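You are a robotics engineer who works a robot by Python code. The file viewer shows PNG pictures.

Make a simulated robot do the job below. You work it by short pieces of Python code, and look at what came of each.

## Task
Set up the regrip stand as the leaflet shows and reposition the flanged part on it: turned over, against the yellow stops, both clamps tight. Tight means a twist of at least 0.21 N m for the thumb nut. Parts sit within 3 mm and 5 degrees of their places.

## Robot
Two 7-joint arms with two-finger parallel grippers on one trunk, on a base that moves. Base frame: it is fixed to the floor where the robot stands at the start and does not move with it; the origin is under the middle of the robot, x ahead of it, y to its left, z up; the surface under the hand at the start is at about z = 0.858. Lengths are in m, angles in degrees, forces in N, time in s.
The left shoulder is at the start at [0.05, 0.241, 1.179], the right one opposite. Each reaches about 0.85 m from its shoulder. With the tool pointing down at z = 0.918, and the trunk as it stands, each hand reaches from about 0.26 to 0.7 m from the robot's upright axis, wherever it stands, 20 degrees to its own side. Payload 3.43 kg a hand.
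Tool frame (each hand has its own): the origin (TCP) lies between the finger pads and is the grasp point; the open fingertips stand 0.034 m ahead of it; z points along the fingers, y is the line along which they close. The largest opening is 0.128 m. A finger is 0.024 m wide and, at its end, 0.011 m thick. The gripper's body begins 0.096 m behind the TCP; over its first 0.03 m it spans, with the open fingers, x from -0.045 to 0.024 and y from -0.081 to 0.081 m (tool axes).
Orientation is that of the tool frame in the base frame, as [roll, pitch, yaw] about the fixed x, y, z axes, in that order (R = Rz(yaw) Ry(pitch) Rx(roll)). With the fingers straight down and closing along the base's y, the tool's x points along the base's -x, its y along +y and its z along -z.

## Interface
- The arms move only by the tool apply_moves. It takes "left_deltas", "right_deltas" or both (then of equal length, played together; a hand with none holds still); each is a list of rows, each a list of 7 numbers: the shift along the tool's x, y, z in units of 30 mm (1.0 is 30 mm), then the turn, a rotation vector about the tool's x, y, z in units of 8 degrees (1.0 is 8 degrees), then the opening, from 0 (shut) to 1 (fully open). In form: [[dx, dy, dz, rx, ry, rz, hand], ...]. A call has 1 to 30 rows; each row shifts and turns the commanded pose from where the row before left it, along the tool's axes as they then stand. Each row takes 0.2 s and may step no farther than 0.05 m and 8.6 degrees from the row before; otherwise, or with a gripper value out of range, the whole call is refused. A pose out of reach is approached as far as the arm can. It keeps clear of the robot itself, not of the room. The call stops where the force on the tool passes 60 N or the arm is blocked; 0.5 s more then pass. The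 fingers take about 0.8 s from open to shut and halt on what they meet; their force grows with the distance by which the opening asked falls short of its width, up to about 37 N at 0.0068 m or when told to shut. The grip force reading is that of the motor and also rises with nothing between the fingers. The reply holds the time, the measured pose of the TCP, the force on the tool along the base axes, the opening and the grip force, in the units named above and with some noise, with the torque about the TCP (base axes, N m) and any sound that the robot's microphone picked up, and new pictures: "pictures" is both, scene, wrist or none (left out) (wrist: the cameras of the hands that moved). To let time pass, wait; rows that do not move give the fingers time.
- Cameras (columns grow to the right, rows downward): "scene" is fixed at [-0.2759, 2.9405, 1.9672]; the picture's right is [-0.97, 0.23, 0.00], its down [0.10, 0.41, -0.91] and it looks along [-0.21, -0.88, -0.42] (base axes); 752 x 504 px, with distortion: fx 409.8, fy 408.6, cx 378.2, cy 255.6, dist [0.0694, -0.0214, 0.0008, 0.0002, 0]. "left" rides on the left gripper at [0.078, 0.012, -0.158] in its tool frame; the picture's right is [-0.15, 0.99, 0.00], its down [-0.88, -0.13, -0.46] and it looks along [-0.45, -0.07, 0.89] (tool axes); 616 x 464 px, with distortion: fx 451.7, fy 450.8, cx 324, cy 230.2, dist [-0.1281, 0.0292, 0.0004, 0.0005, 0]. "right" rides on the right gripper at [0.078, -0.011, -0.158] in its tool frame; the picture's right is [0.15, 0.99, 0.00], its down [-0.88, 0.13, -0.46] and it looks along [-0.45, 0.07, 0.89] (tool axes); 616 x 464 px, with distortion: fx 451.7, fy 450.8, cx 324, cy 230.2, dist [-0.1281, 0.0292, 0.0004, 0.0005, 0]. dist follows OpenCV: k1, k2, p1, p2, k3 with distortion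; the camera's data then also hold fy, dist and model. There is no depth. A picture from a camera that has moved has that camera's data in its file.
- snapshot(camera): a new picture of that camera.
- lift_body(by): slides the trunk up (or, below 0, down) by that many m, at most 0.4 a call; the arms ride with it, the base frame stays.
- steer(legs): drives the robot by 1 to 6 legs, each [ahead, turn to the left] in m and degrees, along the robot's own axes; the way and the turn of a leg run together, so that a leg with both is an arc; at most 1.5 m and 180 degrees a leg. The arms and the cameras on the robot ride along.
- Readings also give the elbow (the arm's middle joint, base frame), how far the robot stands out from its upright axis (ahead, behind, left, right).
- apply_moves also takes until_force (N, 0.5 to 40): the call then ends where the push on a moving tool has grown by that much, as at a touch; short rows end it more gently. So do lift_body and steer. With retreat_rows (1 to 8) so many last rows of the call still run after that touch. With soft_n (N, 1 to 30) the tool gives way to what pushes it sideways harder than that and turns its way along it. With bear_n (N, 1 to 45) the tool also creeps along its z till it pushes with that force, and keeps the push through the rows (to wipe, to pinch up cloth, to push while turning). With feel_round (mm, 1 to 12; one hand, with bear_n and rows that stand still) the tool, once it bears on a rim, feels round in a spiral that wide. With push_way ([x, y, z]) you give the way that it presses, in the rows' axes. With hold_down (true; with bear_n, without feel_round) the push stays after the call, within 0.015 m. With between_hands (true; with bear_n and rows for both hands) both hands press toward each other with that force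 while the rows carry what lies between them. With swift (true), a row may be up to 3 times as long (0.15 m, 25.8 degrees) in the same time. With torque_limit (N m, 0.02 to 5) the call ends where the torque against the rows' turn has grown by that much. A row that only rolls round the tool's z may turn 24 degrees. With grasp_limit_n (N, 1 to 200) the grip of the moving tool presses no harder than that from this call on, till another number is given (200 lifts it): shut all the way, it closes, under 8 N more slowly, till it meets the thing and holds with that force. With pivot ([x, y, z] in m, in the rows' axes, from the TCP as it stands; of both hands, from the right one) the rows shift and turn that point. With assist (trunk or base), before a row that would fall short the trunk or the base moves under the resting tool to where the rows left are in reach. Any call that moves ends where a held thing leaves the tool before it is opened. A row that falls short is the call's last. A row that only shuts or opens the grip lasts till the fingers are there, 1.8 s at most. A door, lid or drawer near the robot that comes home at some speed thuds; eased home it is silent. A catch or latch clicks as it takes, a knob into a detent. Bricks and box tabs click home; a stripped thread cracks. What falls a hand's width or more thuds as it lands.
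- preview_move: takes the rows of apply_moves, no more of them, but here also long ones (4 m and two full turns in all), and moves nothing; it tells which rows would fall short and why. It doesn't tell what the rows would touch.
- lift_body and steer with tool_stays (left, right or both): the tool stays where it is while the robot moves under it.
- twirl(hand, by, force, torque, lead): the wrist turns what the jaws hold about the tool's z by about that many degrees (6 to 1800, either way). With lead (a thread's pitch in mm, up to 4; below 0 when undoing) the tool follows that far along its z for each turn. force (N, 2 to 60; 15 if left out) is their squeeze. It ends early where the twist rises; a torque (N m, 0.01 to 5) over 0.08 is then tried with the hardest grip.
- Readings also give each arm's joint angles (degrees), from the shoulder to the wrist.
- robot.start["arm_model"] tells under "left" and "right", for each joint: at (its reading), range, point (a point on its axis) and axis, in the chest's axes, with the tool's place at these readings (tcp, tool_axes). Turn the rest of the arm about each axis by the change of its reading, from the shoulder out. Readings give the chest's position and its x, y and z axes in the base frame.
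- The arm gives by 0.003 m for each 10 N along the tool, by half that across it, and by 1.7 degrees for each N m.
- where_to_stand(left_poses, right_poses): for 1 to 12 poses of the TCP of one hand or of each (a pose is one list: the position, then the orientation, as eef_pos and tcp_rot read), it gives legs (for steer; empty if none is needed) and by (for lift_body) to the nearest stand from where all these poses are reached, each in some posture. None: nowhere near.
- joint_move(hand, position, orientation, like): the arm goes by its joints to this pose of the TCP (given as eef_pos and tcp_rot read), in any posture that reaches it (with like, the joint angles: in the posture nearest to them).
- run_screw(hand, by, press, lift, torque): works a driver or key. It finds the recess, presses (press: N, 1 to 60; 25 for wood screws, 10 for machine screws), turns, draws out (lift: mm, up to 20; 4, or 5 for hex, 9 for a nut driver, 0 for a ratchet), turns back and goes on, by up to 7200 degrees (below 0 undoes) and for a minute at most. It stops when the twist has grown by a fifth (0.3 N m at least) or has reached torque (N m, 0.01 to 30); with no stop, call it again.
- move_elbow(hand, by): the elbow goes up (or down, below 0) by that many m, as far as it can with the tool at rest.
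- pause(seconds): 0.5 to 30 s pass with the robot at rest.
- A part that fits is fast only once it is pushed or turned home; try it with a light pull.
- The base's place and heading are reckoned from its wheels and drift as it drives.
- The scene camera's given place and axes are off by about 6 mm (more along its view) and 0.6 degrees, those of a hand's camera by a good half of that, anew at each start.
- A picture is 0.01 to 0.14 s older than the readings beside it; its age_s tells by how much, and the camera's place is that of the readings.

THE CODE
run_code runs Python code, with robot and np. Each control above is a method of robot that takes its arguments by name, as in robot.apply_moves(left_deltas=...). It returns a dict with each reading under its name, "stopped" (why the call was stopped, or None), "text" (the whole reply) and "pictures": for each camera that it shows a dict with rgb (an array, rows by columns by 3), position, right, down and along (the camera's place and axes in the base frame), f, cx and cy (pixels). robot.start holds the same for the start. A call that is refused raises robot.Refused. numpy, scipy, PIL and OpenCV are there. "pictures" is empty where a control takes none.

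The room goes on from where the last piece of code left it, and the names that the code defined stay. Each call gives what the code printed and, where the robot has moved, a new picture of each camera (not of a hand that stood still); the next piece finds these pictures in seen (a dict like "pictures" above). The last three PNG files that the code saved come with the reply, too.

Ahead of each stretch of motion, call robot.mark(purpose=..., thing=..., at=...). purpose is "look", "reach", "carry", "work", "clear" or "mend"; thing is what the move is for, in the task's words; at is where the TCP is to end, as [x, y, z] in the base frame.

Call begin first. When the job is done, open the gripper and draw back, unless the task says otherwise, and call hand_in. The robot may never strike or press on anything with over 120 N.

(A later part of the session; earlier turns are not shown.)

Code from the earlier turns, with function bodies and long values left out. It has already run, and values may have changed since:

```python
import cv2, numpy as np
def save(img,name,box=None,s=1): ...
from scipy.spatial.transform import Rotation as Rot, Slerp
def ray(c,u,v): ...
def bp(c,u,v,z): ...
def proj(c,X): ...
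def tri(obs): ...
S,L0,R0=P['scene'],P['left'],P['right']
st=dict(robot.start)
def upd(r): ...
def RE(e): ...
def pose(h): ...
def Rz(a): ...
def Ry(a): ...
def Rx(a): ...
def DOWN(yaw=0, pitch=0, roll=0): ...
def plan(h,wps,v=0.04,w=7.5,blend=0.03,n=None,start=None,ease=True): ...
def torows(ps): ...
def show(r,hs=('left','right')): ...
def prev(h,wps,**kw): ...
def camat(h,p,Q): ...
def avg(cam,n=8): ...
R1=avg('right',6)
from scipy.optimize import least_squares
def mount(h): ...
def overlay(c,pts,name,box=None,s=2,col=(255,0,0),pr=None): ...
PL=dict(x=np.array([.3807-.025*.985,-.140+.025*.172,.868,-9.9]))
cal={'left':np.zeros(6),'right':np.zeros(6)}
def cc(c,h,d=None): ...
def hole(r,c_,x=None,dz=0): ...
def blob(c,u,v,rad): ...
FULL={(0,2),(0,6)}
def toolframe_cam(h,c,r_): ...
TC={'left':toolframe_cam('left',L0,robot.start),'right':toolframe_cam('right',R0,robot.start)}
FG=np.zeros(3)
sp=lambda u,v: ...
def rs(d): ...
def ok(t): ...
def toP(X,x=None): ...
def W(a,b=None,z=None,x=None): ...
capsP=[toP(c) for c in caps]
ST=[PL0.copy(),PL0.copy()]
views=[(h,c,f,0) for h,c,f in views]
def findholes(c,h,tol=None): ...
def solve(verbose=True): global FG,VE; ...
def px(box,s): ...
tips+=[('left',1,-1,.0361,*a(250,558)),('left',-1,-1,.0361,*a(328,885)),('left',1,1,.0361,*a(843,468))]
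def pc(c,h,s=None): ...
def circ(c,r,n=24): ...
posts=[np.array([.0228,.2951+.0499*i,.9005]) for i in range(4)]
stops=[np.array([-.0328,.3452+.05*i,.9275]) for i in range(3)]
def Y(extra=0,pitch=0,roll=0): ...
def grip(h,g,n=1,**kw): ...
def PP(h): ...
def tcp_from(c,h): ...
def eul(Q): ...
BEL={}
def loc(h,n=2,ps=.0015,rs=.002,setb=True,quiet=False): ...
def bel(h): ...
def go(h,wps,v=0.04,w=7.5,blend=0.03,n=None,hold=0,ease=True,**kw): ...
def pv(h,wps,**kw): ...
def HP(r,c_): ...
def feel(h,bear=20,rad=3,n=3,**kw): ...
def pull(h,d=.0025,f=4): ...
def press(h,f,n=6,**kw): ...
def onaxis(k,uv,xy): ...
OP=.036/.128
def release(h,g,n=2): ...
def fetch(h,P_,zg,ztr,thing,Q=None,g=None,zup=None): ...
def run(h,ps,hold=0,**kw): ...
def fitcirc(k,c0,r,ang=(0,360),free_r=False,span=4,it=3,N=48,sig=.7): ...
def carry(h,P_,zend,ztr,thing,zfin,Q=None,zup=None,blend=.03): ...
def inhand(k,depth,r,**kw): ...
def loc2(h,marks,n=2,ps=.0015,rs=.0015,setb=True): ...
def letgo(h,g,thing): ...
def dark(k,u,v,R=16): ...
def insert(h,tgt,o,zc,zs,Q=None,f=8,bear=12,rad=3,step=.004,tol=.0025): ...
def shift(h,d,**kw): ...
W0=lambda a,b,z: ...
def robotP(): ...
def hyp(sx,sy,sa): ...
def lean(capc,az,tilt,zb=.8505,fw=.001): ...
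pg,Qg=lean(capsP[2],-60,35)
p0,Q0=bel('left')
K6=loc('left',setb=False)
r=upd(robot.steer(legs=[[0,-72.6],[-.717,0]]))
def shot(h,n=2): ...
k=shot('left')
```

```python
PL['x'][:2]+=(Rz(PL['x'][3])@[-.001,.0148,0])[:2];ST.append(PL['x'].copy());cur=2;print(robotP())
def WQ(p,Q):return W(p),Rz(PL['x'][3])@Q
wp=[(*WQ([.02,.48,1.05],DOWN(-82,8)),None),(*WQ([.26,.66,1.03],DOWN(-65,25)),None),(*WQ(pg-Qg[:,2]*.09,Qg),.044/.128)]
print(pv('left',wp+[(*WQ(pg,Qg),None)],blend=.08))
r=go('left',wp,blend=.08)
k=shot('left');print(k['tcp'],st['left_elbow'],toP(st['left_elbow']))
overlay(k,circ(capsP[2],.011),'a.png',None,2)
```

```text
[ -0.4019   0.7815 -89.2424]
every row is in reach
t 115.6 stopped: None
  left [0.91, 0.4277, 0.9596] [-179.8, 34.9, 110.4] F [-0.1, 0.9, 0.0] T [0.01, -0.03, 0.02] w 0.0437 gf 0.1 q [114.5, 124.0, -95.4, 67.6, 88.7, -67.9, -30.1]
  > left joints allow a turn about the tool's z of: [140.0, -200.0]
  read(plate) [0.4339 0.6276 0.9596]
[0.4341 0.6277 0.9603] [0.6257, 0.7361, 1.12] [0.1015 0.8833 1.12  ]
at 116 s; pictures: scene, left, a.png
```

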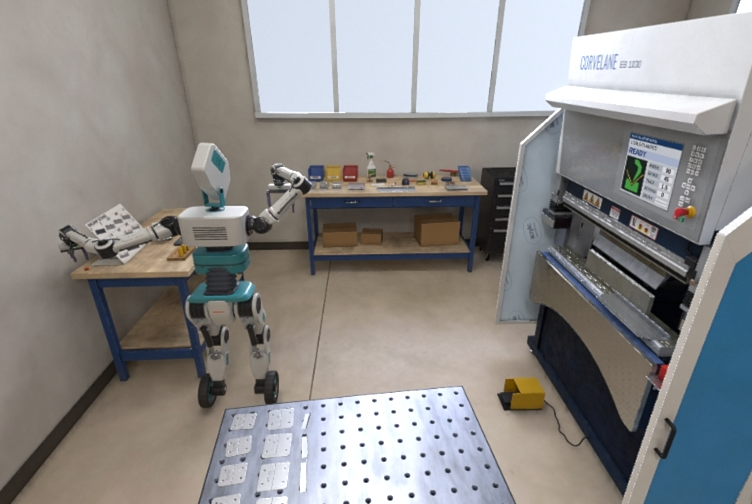

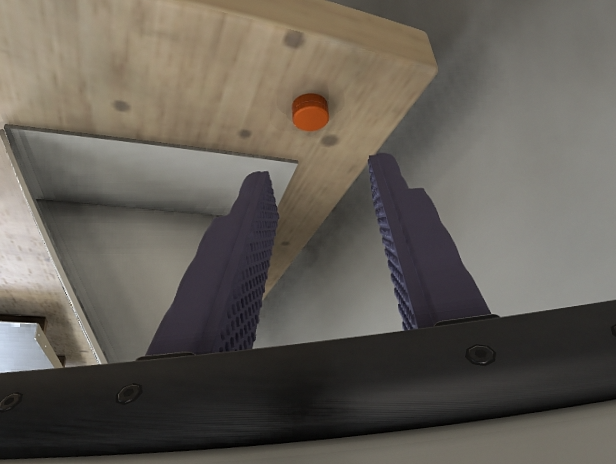

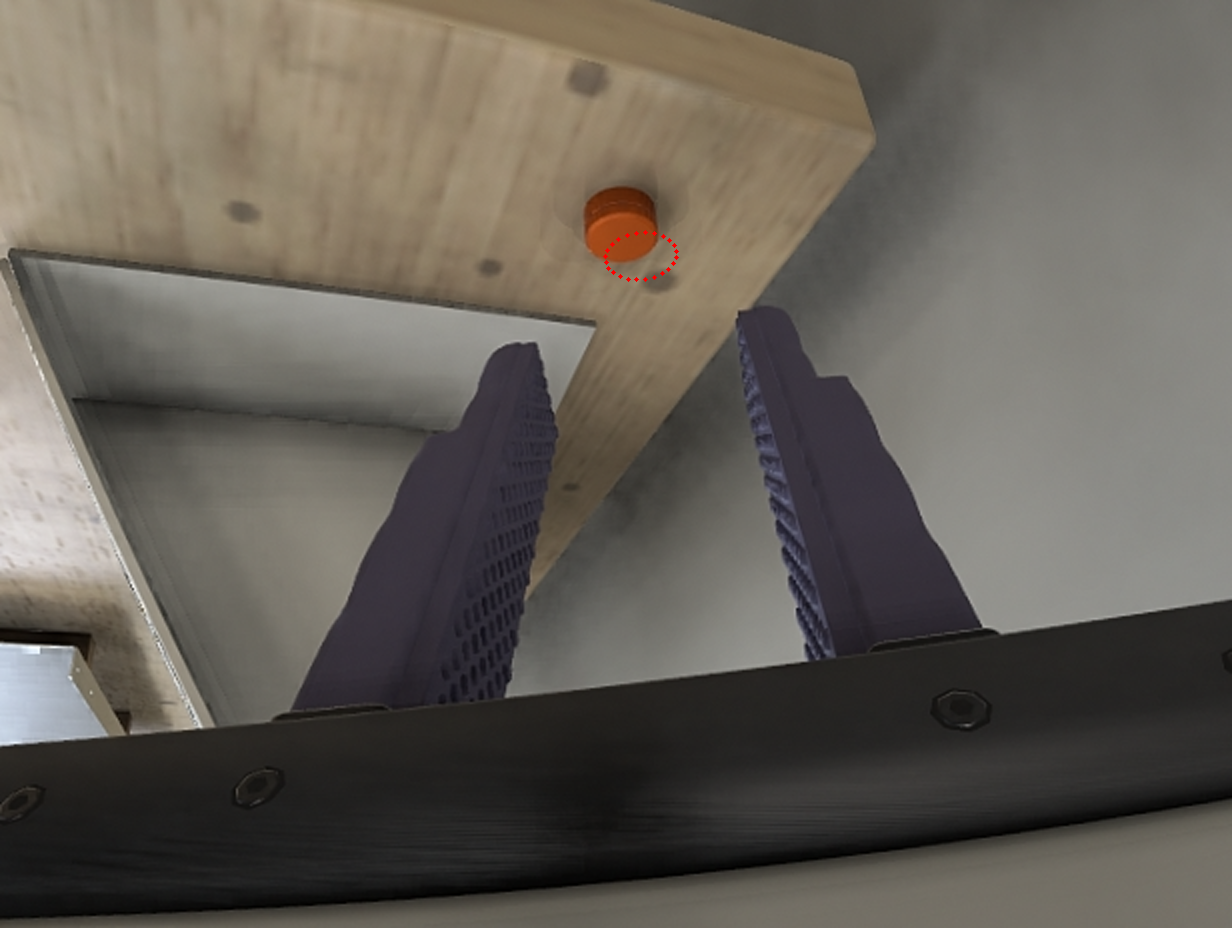

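```python
c,r_,e,n=fitcirc(k,bp(k,311,118.5,.8605),.011,ang=(-150,30),span=4);print(c,e,n)
cb,r_,e,n=fitcirc(k,[c[0],c[1],.8505],.011,ang=(60,180),span=4);print(cb,e,n)
print('stand base',bp(k,5,124,.852),bp(k,298,161,.852),'table corner',bp(k,438,68,.85))
KA=k;cA=(c+cb)/2
pg,Qg=lean(cA,-60,35);print(pg)
BEL['left']=(W((k['tcp']+PP('left'))/2),bel('left')[1])
r=go('left',[(*WQ(pg-Qg[:,2]*.016,Qg),.038/.128)],v=.025)
k=shot('left');print(k['tcp'])
c,r_,e,n=fitcirc(k,[cA[0],cA[1],.8605],.011,ang=(-150,30),span=6);print(c,e,n)
cb,r_,e,n=fitcirc(k,[c[0],c[1],.8505],.011,ang=(60,180),span=4);print(cb,e,n)
overlay(k,circ(c,.011)+circ(cb,.011),'a.png',(220,100,460,260),4)
```

```text
[0.4557 0.5799 0.8605] 0.06267229297855859 48
[0.4556 0.5802 0.8505] 0.006736126397169169 48
stand base [0.2798 0.5171 0.852 ] [0.4672 0.5278 0.852 ] table corner [0.5154 0.632  0.85  ]
[0.4503 0.5893 0.8864]
t 116.8 stopped: None
  left [0.9155, 0.3962, 0.8996] [-179.8, 34.9, 110.4] F [-0.2, 0.5, -0.2] T [0.0, 0.01, 0.01] w 0.0389 gf 0.1 q [122.0, 119.8, -109.5, 60.0, 90.7, -59.7, -33.1]
  > left joints allow a turn about the tool's z of: [140.0, -200.0]
  read(plate) [0.4447 0.5974 0.8996]
[0.4467 0.5982 0.9013]
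[0.4563 0.5794 0.8605] 0.2516330349961204 48
[0.456  0.58   0.8505] 0.1101130341547819 48
at 117 s; pictures: scene, left, a.png
```

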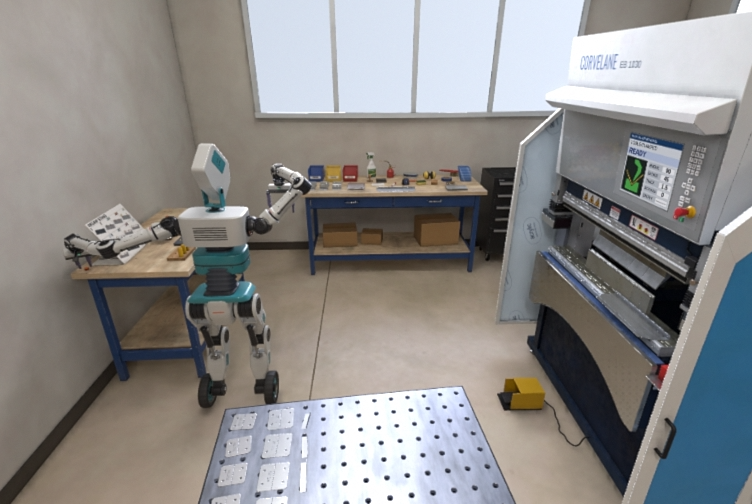

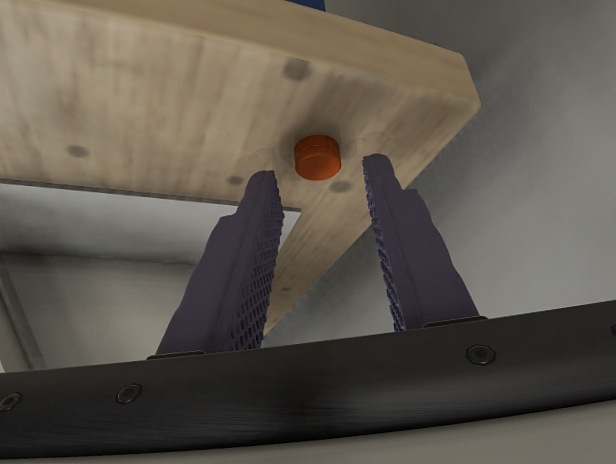

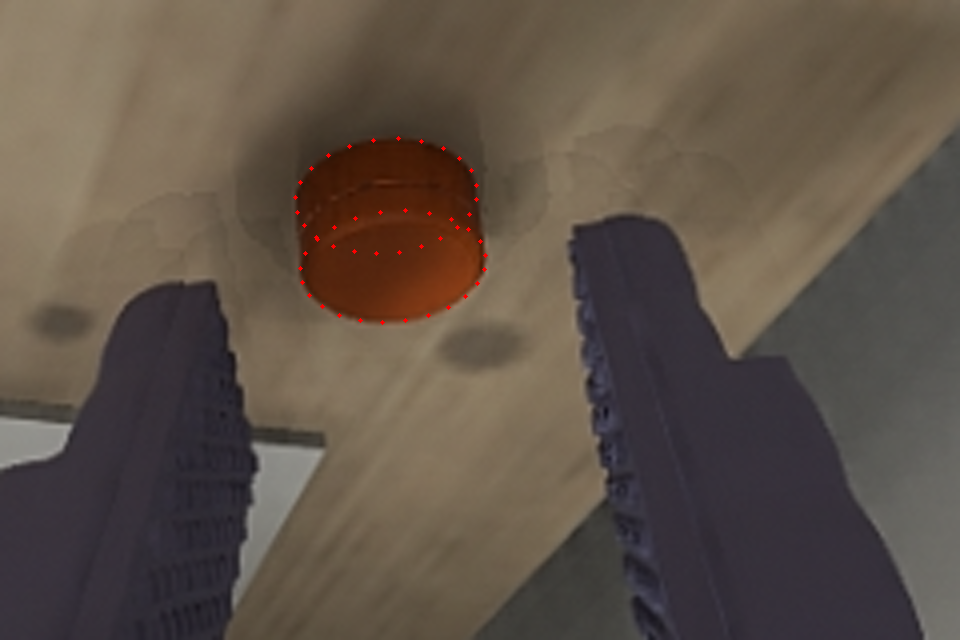

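```python
cA=(c+cb)/2-Rz(-60)@[.001,0,0];pg,Qg=lean(cA,-60,35)
d=pg-k['tcp'];d[2]+=.0008;print(d)
r=shift('left',d,v=.008)
r=grip('left',0)
k=shot('left');print(k['tcp']);KA2=k
save(k['rgb'],'a.png',(260,120,390,250),6)
```

```text
[ 0.0037 -0.0084 -0.0141]
t 118.0 stopped: None
  left [0.9175, 0.3869, 0.887] [-179.8, 34.9, 110.3] F [-0.4, -0.2, 0.7] T [0.04, -0.01, 0.02] w 0.0389 gf 0.0 q [124.6, 118.3, -113.9, 57.2, 91.8, -57.5, -34.2]
  > left joints allow a turn about the tool's z of: [130.0, -200.0]
  read(plate) [0.4482 0.5886 0.887 ]
t 118.8 stopped: None
  left [0.9175, 0.3869, 0.8869] [-179.8, 34.9, 110.4] F [-0.3, -0.8, -0.5] T [0.02, 0.01, 0.01] w 0.0208 gf 36.7 q [124.6, 118.3, -114.0, 57.2, 91.8, -57.5, -34.2]
  > left joints allow a turn about the tool's z of: [130.0, -200.0]
[0.4501 0.5893 0.8865]
at 119 s; pictures: scene, left, a.png
```

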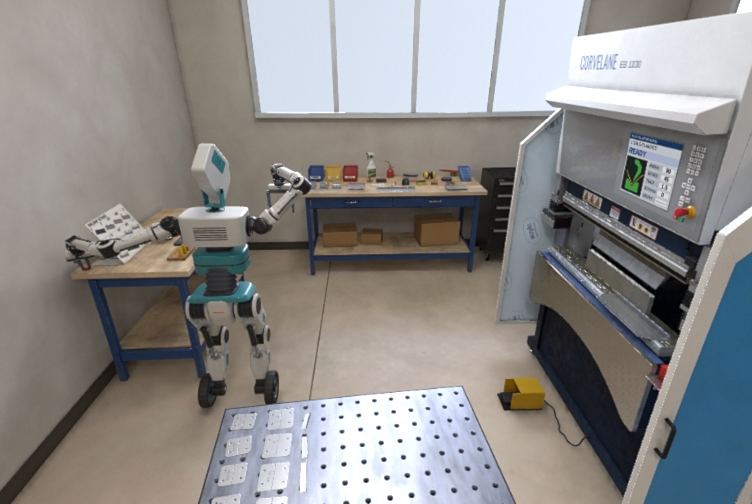

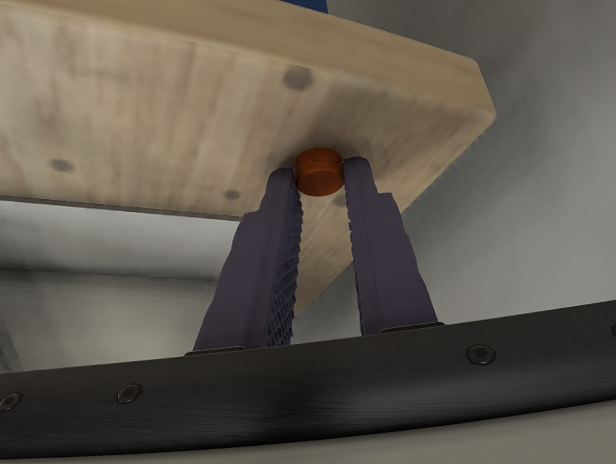

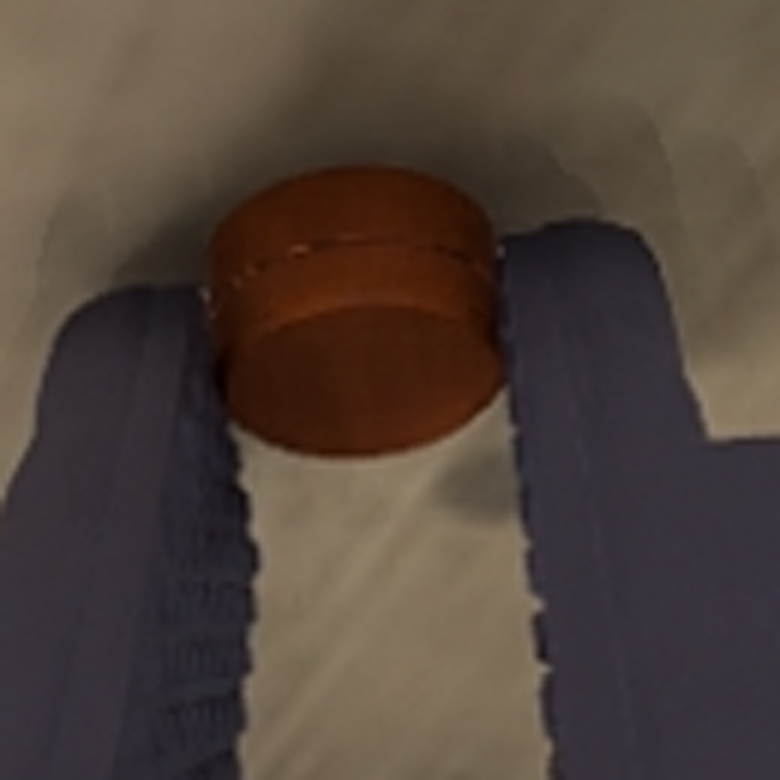

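```python
k=KA2;zt=(k['tcp'][2]+PP('left')[2])/2;zb=.8505+(k['tcp'][2]-zt)
cb,r_,e,n=fitcirc(k,[cA[0],cA[1],zb],.011,ang=(60,180),span=5);print(cb,e,n)
ct,r_,e,n=fitcirc(k,[cb[0],cb[1],zb+.0100],.011,ang=(-120,0),span=4);print(ct,e,n)
capL=dict(b=k['Q'].T@(cb-k['tcp']),up=k['Q'].T@[0,0,1.]);print(capL)
p0,Q0=bel('left');pP=toP(p0)
robot.mark(purpose='carry',thing='orange cap',at=W(.02,.11,.937).tolist())
wp=[(W(pP+[-.012,.022,.06]),None,None),(*WQ([.27,.665,1.03],DOWN(-65,30)),None),(*WQ([-.02,.40,1.04],DOWN(-85,35)),None)]
print(pv('left',wp,blend=.08))
r=go('left',wp,blend=.08)
k=shot('left');save(k['rgb'],'a.png',(260,120,390,250),4)
r=upd(robot.steer(legs=[[.717,0],[0,124]]));show(r);BEL.clear()
PL['x']=ST[1].copy();ST.append(PL['x'].copy());cur=3;print(robotP())
```

```text
[0.4558 0.579  0.8503] 0.021240565134986317 48
[0.4562 0.578  0.8603] 0.12350129442411426 48
{'b': array([ 0.011 , -0.0001,  0.0364]), 'up': array([-0.5712, -0.0011, -0.8208])}
every row is in reach
t 122.9 stopped: None
  left [0.423, 0.28, 1.0402] [-179.9, 34.9, 85.4] F [-0.5, 0.1, 0.0] T [0.02, 0.04, 0.03] w 0.0208 gf 37.3 q [102.8, 98.3, -88.9, 139.5, 74.3, -76.0, 47.1]
  > left joints allow a turn about the tool's z of: [220.0, -120.0]
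  read(plate) [-0.021   0.3995  1.0402]
t 131.8 stopped: None
  left [0.2003, 0.5254, 1.0385] [-179.9, 34.8, -151.7] F [-0.3, -0.5, 0.6] T [0.01, 0.02, 0.0] w 0.0208 gf 37.7 q [102.6, 98.4, -88.7, 139.6, 74.3, -75.9, 47.1]
  right [0.4571, -0.0943, 1.1842] [-179.9, 0.0, -156.1] F [-0.1, 0.2, -0.2] T [0.03, -0.05, -0.01] w 0.1281 gf 0.1 q [-16.5, 132.1, 40.1, 104.9, -46.9, 93.8, -142.4]
[-0.3975  0.0872 33.7576]
at 132 s; pictures: scene, right, left, a.png
```

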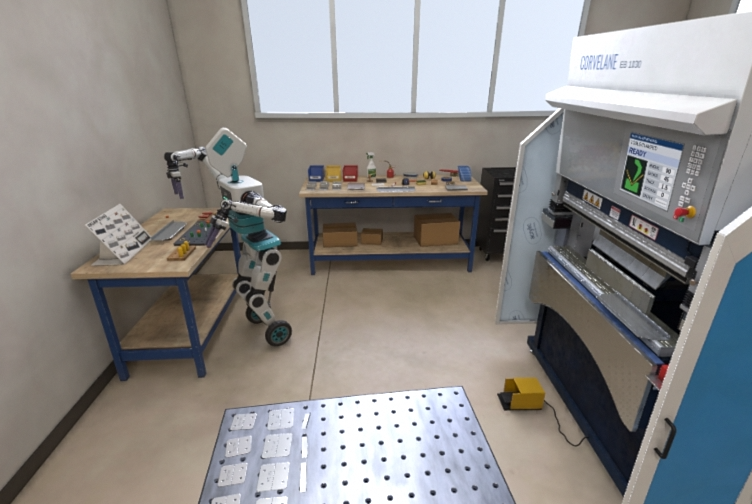

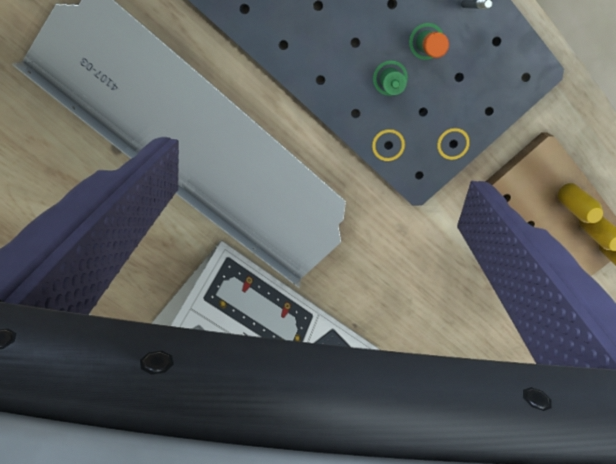

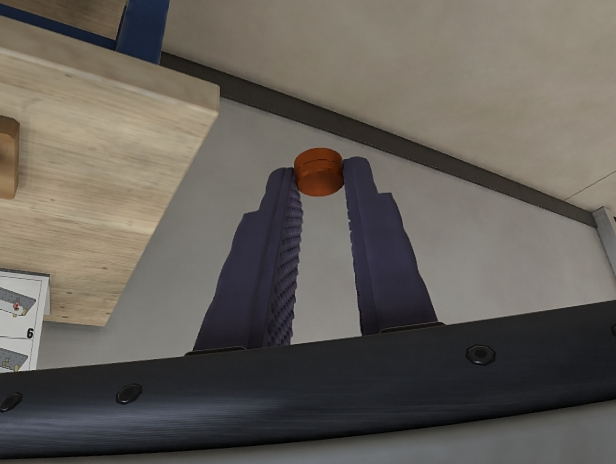

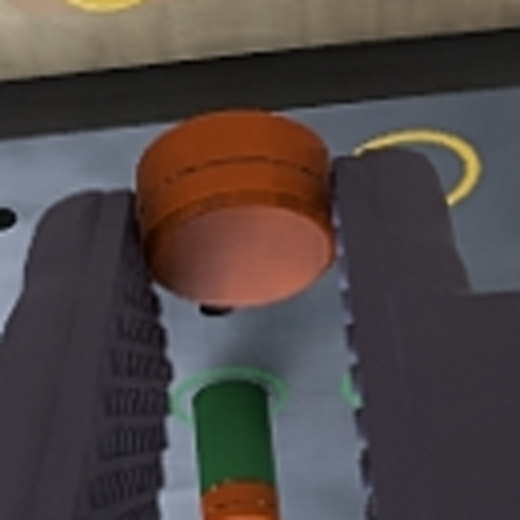

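```python
FULL|={(1,2),(2,2),(1,6),(2,6)}
def coarse(c,h,pairs):
    k=cc(c,h);A=np.array([bp(k,u,v,PL['x'][2]) for (r,j),(u,v) in pairs]);B=np.array([hole(r,j) for (r,j),_ in pairs])
    d=(A-B).mean(0);PL['x'][:2]+=d[:2];ST[cur]=PL['x'].copy();print('coarse shift',d)
def newview(h,c):
    f=findholes(c,h);views.append((h,c,f,cur));print(h,len(f),'holes')
R3=avg('right',4)
coarse(R3,'right',[((3,1),(389,145)),((2,0),(453,143.5))])
newview('right',R3)
views.append(('left',K6['raw'],K6['f_'],1))
_src=solve
import inspect
def solve(verbose=True):
    global FG,VE
    nv=len(views);ns=len(ST);o0=3*ns+1
    def pl(x,s):return np.r_[x[3*s],x[3*s+1],x[3*ns],x[3*s+2]]
    HP_=[np.array([[(a[0]-1.5)*.05,(4-a[1])*.05,0] for a in v[2]]) for v in views]
    UV=[np.array([a[2:4] for a in v[2]]) for v in views]
    x0=np.r_[np.concatenate([s[[0,1,3]] for s in ST]),PL['x'][2],cal['left'],cal['right'],FG,np.zeros(6*nv)]
    def res(x):
        d={'left':x[o0:o0+6],'right':x[o0+6:o0+12]};g=x[o0+12:o0+15];e=x[o0+15:].reshape(nv,6);o=[]
        for (h,c,f,s),ei,hp,uv in zip(views,e,HP_,UV):
            k=cc(c,h,d[h]+ei);q=pl(x,s)
            o+=list(((proj(k,hp@Rz(q[3]).T+q[:3])-uv)/.35).ravel())
            o+=list(ei/np.r_[[.0007]*3,[.001]*3])
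        for h,sx,sy,w,u,v in tips:
            o+=list((proj(cc(TC[h],h,d[h]),np.array([sx*(.012+g[0]),sy*(w/2+g[1]),.034+g[2]]))[0]-[u,v])/1.0)
        for h in d:o+=list(d[h]/np.r_[.003,.003,.005,[.005]*3])
        o+=list(g/[.001,.002,.001]);o+=list((x[:3*ns]-x0[:3*ns])/np.tile([.05,.05,5],ns));o.append((x[3*ns]-.868)/.0003)
        return np.array(o)
    s=least_squares(res,x0,x_scale=np.r_[[.001,.001,.1]*ns,[.001]*(16+6*nv)],loss='soft_l1',f_scale=2)
    for i in range(ns):ST[i]=pl(s.x,i)
    PL['x']=ST[cur].copy();cal['left']=s.x[o0:o0+6];cal['right']=s.x[o0+6:o0+12];FG=s.x[o0+12:o0+15];VE=s.x[o0+15:].reshape(nv,6)
    if verbose: print('rms',np.sqrt(np.mean(s.fun**2)).round(2),'plate',PL['x'],'\ncalL',cal['left'],'\ncalR',cal['right'],'\nFG',FG,'last view',VE[-1])
solve();print(robotP())
save(R3['rgb'],'a.png',(0,0,160,120),8)
save(R3['rgb'],'b.png',(240,170,400,300),8)
save(R1['rgb'],'c.png',(215,180,335,290),8)
```

```text
coarse shift [ 0.0018 -0.0017  0.    ]
right 12 holes
rms 0.32 plate [  0.3735  -0.1324   0.868  -10.7325] 
calL [ 0.0015  0.0009  0.0011 -0.0029 -0.0013  0.0082] 
calR [-0.0027  0.0016  0.0062 -0.0024  0.0087  0.0019] 
FG [-0.0003  0.001  -0.0002] last view [-0.0007  0.0002  0.     -0.0004 -0.0002 -0.0003]
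[-0.3981  0.081  34.7325]
at 132 s; pictures: a.png, b.png, c.png
```

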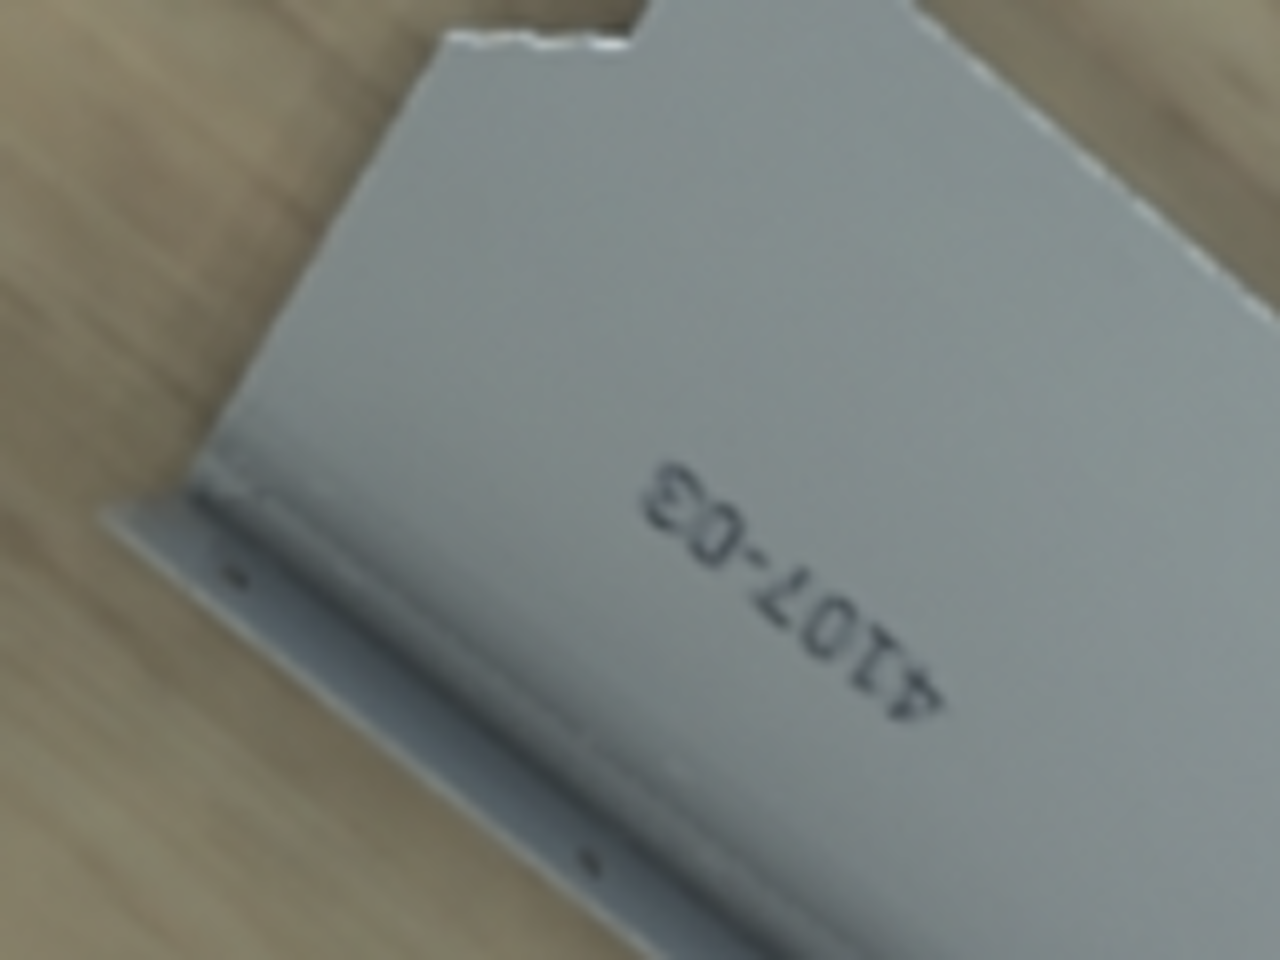

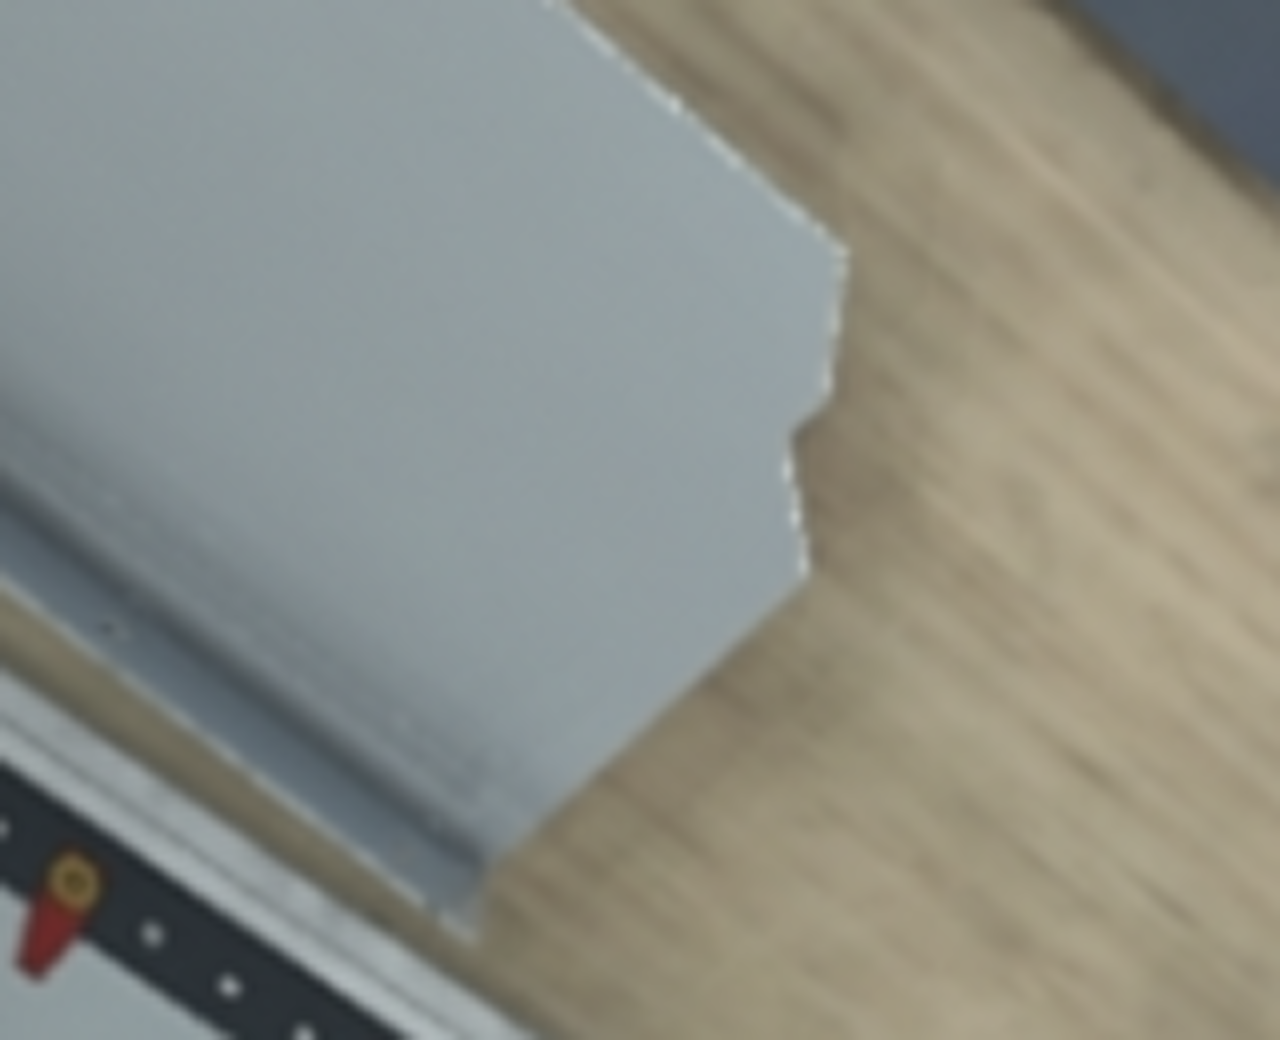

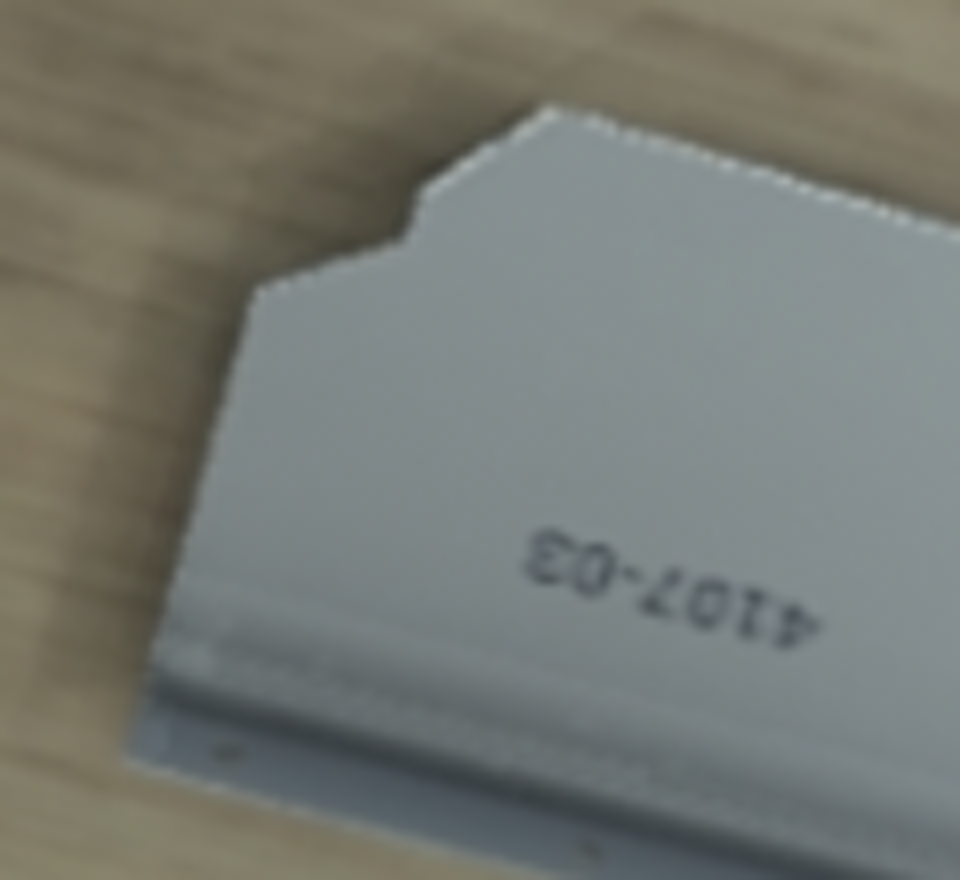

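```python
k3,k1,k0=pc(R3,'right',3),pc(R1,'right',0),pc(L0,'left',0)
a3=px((0,0),8);b3=px((240,170),8);c1=px((215,180),8);l0=px((100,100),3.4)
for nm,o in dict(Rnotch=[(k3,*a3(448,38)),(k1,*c1(255,290))],Rinner=[(k3,*a3(632,45)),(k1,*c1(407,240))],Rflange=[(k3,*a3(100,517)),(k1,*c1(122,760))],Rbend=[(k3,*a3(185,485)),(k1,*c1(152,680))],
  text=[(k3,*a3(752,556)),(k1,*c1(632,574))],Lnear=[(k3,*b3(848,252)),(k0,*l0(641,391))],Lnotch=[(k3,*b3(808,575)),(k0,*l0(744,509))],Lflange=[(k3,*b3(472,940)),(k0,*l0(739,724))]).items():print(nm,tri(o))
print('Rnear',bp(k1,*c1(550,105),.877))
AM=robot.start['arm_model']
def fk(h,q):
    m=AM[h];R_=np.eye(3);t_=np.zeros(3);pts=[]
    for a0,qi,p_,ax in zip(m['at'],q,m['point'],m['axis']):
        p_=np.array(p_);pts.append(R_@p_+t_);Ri=Rot.from_rotvec(np.radians(qi-a0)*np.array(ax)/np.linalg.norm(ax)).as_matrix()
        t_=R_@(p_-Ri@p_)+t_;R_=R_@Ri
    return R_@m['tcp']+t_,R_@np.array(m['tool_axes']).T,pts
def chest():return np.array(st['chest position']),np.array(st['chest axes']).T
for h in('left','right'):
    p_,Q_,pts=fk(h,st[h+'_joint angles']);cp,cR=chest();print(h,cR@p_+cp,st[h+'_eef_pos'],eul(cR@Q_),st[h+'_tcp_rot'],cR@pts[3]+cp,st[h+'_elbow'])
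print(st['chest position'],st['chest axes'],st['robot x, y, heading'])
```

```text
Rnotch (array([ 0.1912, -0.1903,  0.8786]), [array([-0.,  0.]), array([ 0., -0.])])
Rinner (array([ 0.1769, -0.1719,  0.8785]), [array([-0.,  0.]), array([ 0., -0.])])
Rflange (array([ 0.2624, -0.1899,  0.8962]), [array([-0.2,  0.1]), array([ 0.1, -0.1])])
Rbend (array([ 0.2591, -0.1894,  0.88  ]), [array([ 0.5, -0.3]), array([-0.3,  0.4])])
text (array([ 0.2172, -0.1265,  0.8814]), [array([ 0., -0.]), array([-0.,  0.])])
Lnear (array([0.1501, 0.1586, 0.8809]), [array([-0.1,  0.3]), array([-0.1, -0.3])])
Lnotch (array([0.1901, 0.1901, 0.8806]), [array([-0. ,  0.1]), array([-0. , -0.1])])
Lflange (array([0.2616, 0.1901, 0.8965]), [array([ 0. , -0.2]), array([0.1, 0.2])])
Rnear [ 0.1516 -0.1585  0.877 ]
left [0.2014 0.5258 1.0404] [0.2003, 0.5254, 1.0385] [-179.8716   34.834  -151.7538] [-179.9, 34.8, -151.7] [-0.2039  0.5349  1.1773] [-0.2054, 0.5378, 1.1817]
right [ 0.4566 -0.0941  1.1845] [0.4571, -0.0943, 1.1842] [-179.947     0.1265 -156.0468] [-179.9, 0.0, -156.1] [ 0.3011 -0.3496  1.3867] [0.302, -0.3499, 1.3885]
[-0.0026, 0.0215, 1.1825] [[0.9135, 0.4069, -0.0001], [-0.4069, 0.9135, -0.0001], [0.0, 0.0001, 1.0]] [-0.0025, 0.0213, 24.0]
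at 132 s; pictures: none, as the robot has not moved
```

```python
def ik(h,p,Q,q0,wq=1e-4):
    cp,cR=chest();pt=cR.T@(p-cp);Qt=cR.T@Q;rg=np.array(AM[h]['range'],float);q0=np.clip(np.array(q0,float),rg[:,0]+2,rg[:,1]-2)
    def f(q):
        a,b,_=fk(h,q);return np.r_[a-pt,.3*Rot.from_matrix(Qt.T@b).as_rotvec(),wq*np.radians(q-q0)*30]
    s=least_squares(f,q0,bounds=(rg[:,0]+1,rg[:,1]-1));return s.x,np.linalg.norm(s.fun[:6])
def jpath(h,qa,qb):
    cp,cR=chest();A=[fk(h,qa+(qb-qa)*t) for t in np.linspace(0,1,21)]
    Pt=np.array([cR@a[0]+cp for a in A]);El=np.array([cR@a[2][3]+cp for a in A]);L=Pt[0]+np.linspace(0,1,21)[:,None]*(Pt[-1]-Pt[0])
    return 'dev %.2f minz %.2f elbowz %.2f..%.2f maxtilt %.0f'%(np.linalg.norm(Pt-L,axis=1).max(),Pt[:,2].min(),El[:,2].min(),El[:,2].max(),max(np.degrees(np.arccos(-a[1][2,2])) for a in A))
rp=robotP();sh=toP(chest()[1]@[.05,-.241,0]+chest()[0]);print('shoulder',sh,np.linalg.norm((capsP[3]-sh)[:2]),np.degrees(np.arctan2(*(capsP[3]-sh)[1::-1])))
qa=np.array(st['right_joint angles'])
for tilt in(25,30):
    pr,Qr=lean(capsP[3],-15,tilt);ph=pr-Qr[:,2]*.09
    for like in(qa,[95,70,96,50,-90,-70,-20],[95,70,96,50,90,70,160],[95,70,96,50,90,70,-160]):
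        q,e=ik('right',*WQ(ph,Qr),like);q2,e2=ik('right',*WQ(pr,Qr),q);print(tilt,q.round(),round(e,4),q2.round(),round(e2,4),jpath('right',qa,q))
```

```text
shoulder [-0.2198 -0.0883  1.1825] 0.6802719672018099 -25.30407173968663
25 [  -5.  108.  -28.   63.  -65.   47. -162.] 0.0001 [ -65.  102.   27.   44.  -61.   44. -171.] 0.002 dev 0.11 minz 0.97 elbowz 1.27..1.39 maxtilt 25
25 [ 99.  32.  98.  63. -84. -65. -50.] 0.0001 [ 85.  41. 106.  42. -81. -58. -40.] 0.0001 dev 0.75 minz 0.96 elbowz 1.13..1.39 maxtilt 171
25 [ 99.  32.  98.  63.  96.  65. 130.] 0.0001 [ 85.  41. 106.  42.  99.  58. 140.] 0.0001 dev 0.68 minz 0.95 elbowz 1.13..1.39 maxtilt 102
25 [  93.   54.  146.    3.   24.   70. -171.] 0.105 [  78.   53.  146.    3.   34.   58. -171.] 0.0833 dev 0.76 minz 0.91 elbowz 1.14..1.39 maxtilt 128
30 [  -2.  115.  -40.   73.  -62.   33. -158.] 0.0001 [  22.   85.  -34.   53.  -96.   49. -161.] 0.0002 dev 0.11 minz 0.97 elbowz 1.30..1.39 maxtilt 30
30 [ 98.  28.  99.  73. -75. -63. -59.] 0.0001 [ 86.  37. 107.  53. -73. -55. -49.] 0.0001 dev 0.74 minz 0.97 elbowz 1.12..1.39 maxtilt 173
30 [ 98.  28.  99.  73. 105.  63. 121.] 0.0001 [ 86.  37. 107.  53. 107.  55. 131.] 0.0001 dev 0.68 minz 0.94 elbowz 1.12..1.39 maxtilt 99
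30 [  92.   54.  146.    3.   25.   67. -171.] 0.1192 [  76.   53.  146.    3.   35.   53. -171.] 0.0883 dev 0.77 minz 0.91 elbowz 1.14..1.39 maxtilt 129
at 132 s; pictures: none, as the robot has not moved
```

```python
for tilt,az in((25,-15),(25,-25),(25,-35),(30,-25)):
    pr,Qr=lean(capsP[3],az,tilt);ph=pr-Qr[:,2]*.09
    for like in([95,70,-96,60,-90,60,-150],[75,90,-80,60,-90,60,-150]):
        q,e=ik('right',*WQ(ph,Qr),like);q2,e2=ik('right',*WQ(pr,Qr),q);print(tilt,az,q.round(),round(e,4),q2.round(),round(e2,4),jpath('right',qa,q))
```

```text
25 -15 [  95.   94.  -94.   63.  -99.   67. -159.] 0.0 [  79.   82.  -98.   42.  -82.   52. -169.] 0.0001 dev 0.14 minz 0.97 elbowz 1.18..1.39 maxtilt 26
25 -15 [  76.   94.  -77.   63.  -97.   66. -159.] 0.0 [  66.   82.  -80.   42.  -87.   54. -169.] 0.0001 dev 0.13 minz 0.97 elbowz 1.19..1.39 maxtilt 25
25 -25 [  95.   92.  -95.   64. -104.   69. -145.] 0.0 [  80.   80.  -99.   43.  -89.   54. -154.] 0.0001 dev 0.14 minz 0.97 elbowz 1.18..1.39 maxtilt 25
25 -25 [  77.   92.  -77.   64. -103.   69. -145.] 0.0 [  67.   80.  -80.   43.  -94.   56. -154.] 0.0001 dev 0.13 minz 0.97 elbowz 1.18..1.39 maxtilt 25
25 -35 [  96.   89.  -96.   63. -108.   72. -133.] 0.0 [  81.   78.  -99.   42.  -94.   56. -141.] 0.0001 dev 0.14 minz 0.97 elbowz 1.18..1.39 maxtilt 25
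25 -35 [  78.   89.  -78.   63. -109.   73. -133.] 0.0 [  68.   78.  -80.   42. -100.   59. -141.] 0.0001 dev 0.13 minz 0.97 elbowz 1.18..1.39 maxtilt 25
30 -25 [  93.   97.  -95.   75. -109.   65. -138.] 0.0001 [  82.   85. -101.   54.  -96.   48. -144.] 0.0001 dev 0.14 minz 0.97 elbowz 1.18..1.39 maxtilt 30
30 -25 [  74.   97.  -79.   75. -107.   63. -137.] 0.0 [  66.   85.  -84.   54.  -99.   49. -144.] 0.0001 dev 0.12 minz 0.97 elbowz 1.19..1.39 maxtilt 30
at 132 s; pictures: none, as the robot has not moved
```

```python
pr,Qr=lean(capsP[3],-25,25);ph=pr-Qr[:,2]*.09
q,e=ik('right',*WQ(ph,Qr),[95,70,-96,60,-90,60,-150]);cp,cR=chest()
path=np.array([toP(cR@fk('right',qa+(q-qa)*t)[0]+cp) for t in np.linspace(0,1,9)]);print(path)
assert not any((a[0]>.2 and a[1]>-.06) for a in path)
robot.mark(purpose='reach',thing='orange cap',at=W(pr).tolist())
pw,Qw=WQ(ph,Qr)
r=upd(robot.joint_move(hand='right',position=pw.tolist(),orientation=eul(Qw).tolist(),like=q.tolist()));show(r,('right',));BEL.pop('right',None)
k=shot('right');print(k['tcp'],ph)
overlay(k,circ(capsP[3],.011),'a.png',None,2)
```

```text
[[ 0.0744  0.0532  1.1845]
 [ 0.1497 -0.0149  1.2051]
 [ 0.2063 -0.1     1.2083]
 [ 0.245  -0.1854  1.187 ]
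 [ 0.2711 -0.2565  1.1433]
 [ 0.2908 -0.3059  1.087 ]
 [ 0.3096 -0.3343  1.0313]
 [ 0.331  -0.3493  0.9887]
 [ 0.3567 -0.3611  0.9691]]
t 136.1 stopped: None
  right [0.6562, -0.5547, 0.9688] [179.9, 24.9, 144.4] F [-0.4, -0.3, -0.8] T [0.01, 0.0, -0.01] w 0.1281 gf 0.0 q [64.0, 91.9, -64.5, 64.1, -102.9, 69.1, -145.4]
[ 0.356  -0.3618  0.9688] [ 0.3567 -0.3611  0.9692]
at 136 s; pictures: scene, right, a.png
```

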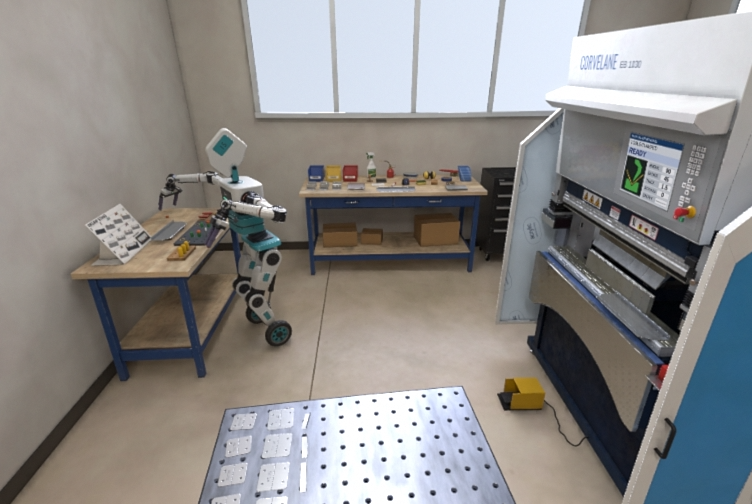

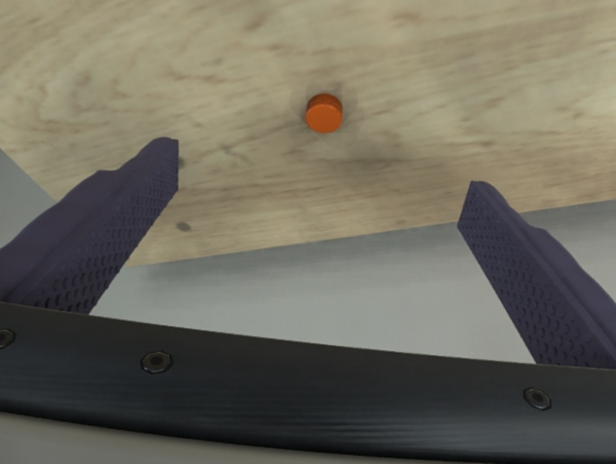

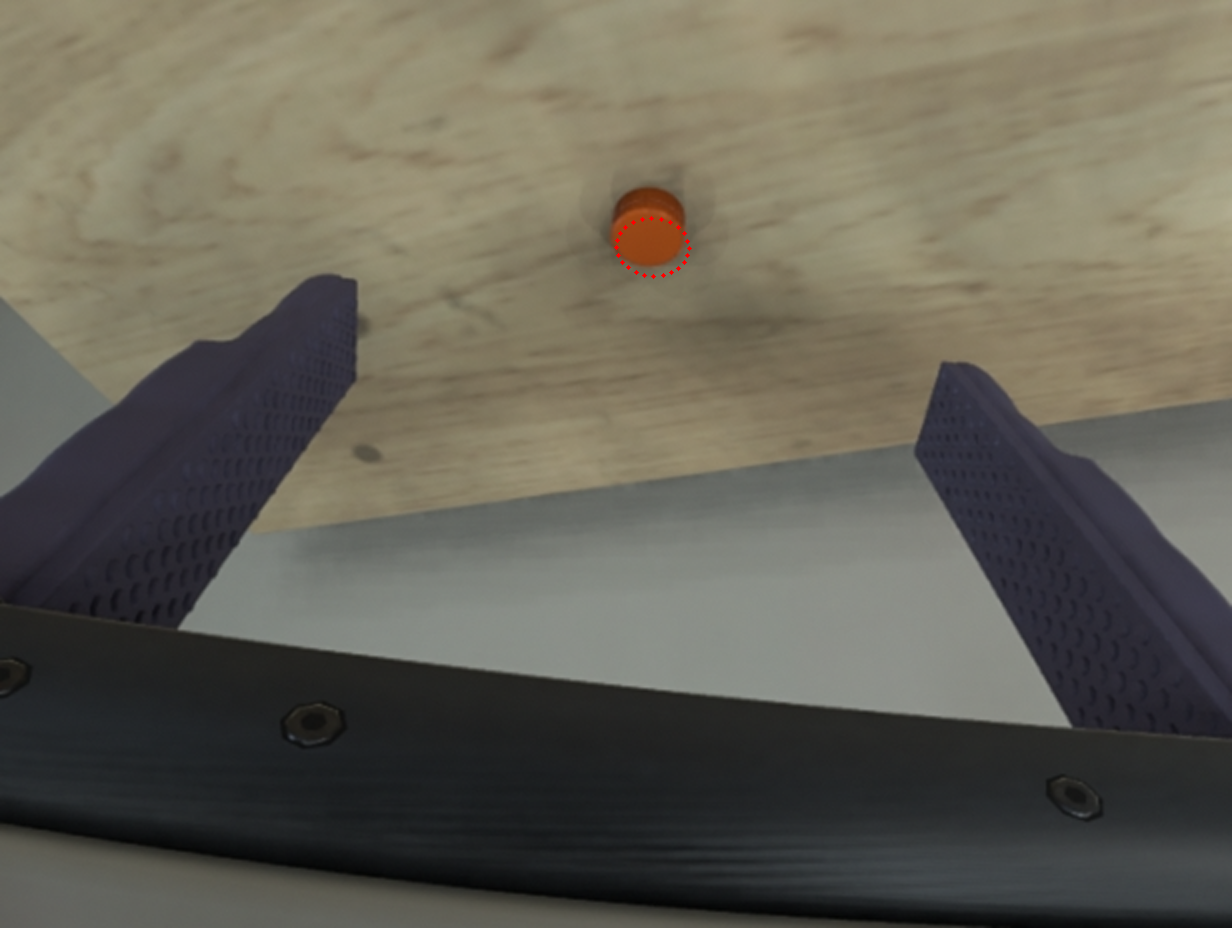

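```python
def fitcap(k,c0,az,zb=.8505):
    c,r_,e,n=fitcirc(k,[c0[0],c0[1],zb+.010],.011,ang=(az-90,az+90),span=5);print('top',c,round(e,2),n)
    cb,r_,e,n=fitcirc(k,[c[0],c[1],zb],.011,ang=(az+120,az+240),span=4);print('bottom',cb,round(e,2),n);return c,cb
c,cb=fitcap(k,bp(k,324,118,.8605),-25);cA=(c+cb)/2
pr,Qr=lean(cA,-25,25)
wp=[(*WQ(pr-Qr[:,2]*.016,Qr),.038/.128)];print(pv('right',wp+[(*WQ(pr,Qr),None)]))
r=go('right',wp,v=.022)
k=shot('right');print(k['tcp']);c,cb=fitcap(k,cA,-25)
overlay(k,circ(c,.011)+circ(cb,.011),'a.png',(220,100,460,260),5)
```

```text
top [ 0.3907 -0.3794  0.8605] 0.13 48
bottom [ 0.3906 -0.3794  0.8505] 0.01 48
every row is in reach
t 137.6 stopped: None
  right [0.6789, -0.5701, 0.9038] [-179.6, 25.2, 144.2] F [-0.2, -0.7, 0.3] T [0.0, -0.01, -0.03] w 0.0379 gf 0.1 q [59.1, 84.0, -67.5, 50.7, -99.8, 59.5, -149.8]
  > right joints allow a turn about the tool's z of: [320.0, -20.0]
  read(plate) [ 0.3815 -0.3731  0.9038]
[ 0.3816 -0.3748  0.9036]
top [ 0.3922 -0.3806  0.8605] 0.12 48
bottom [ 0.3917 -0.3805  0.8505] 0.0 48
at 138 s; pictures: scene, right, a.png
```

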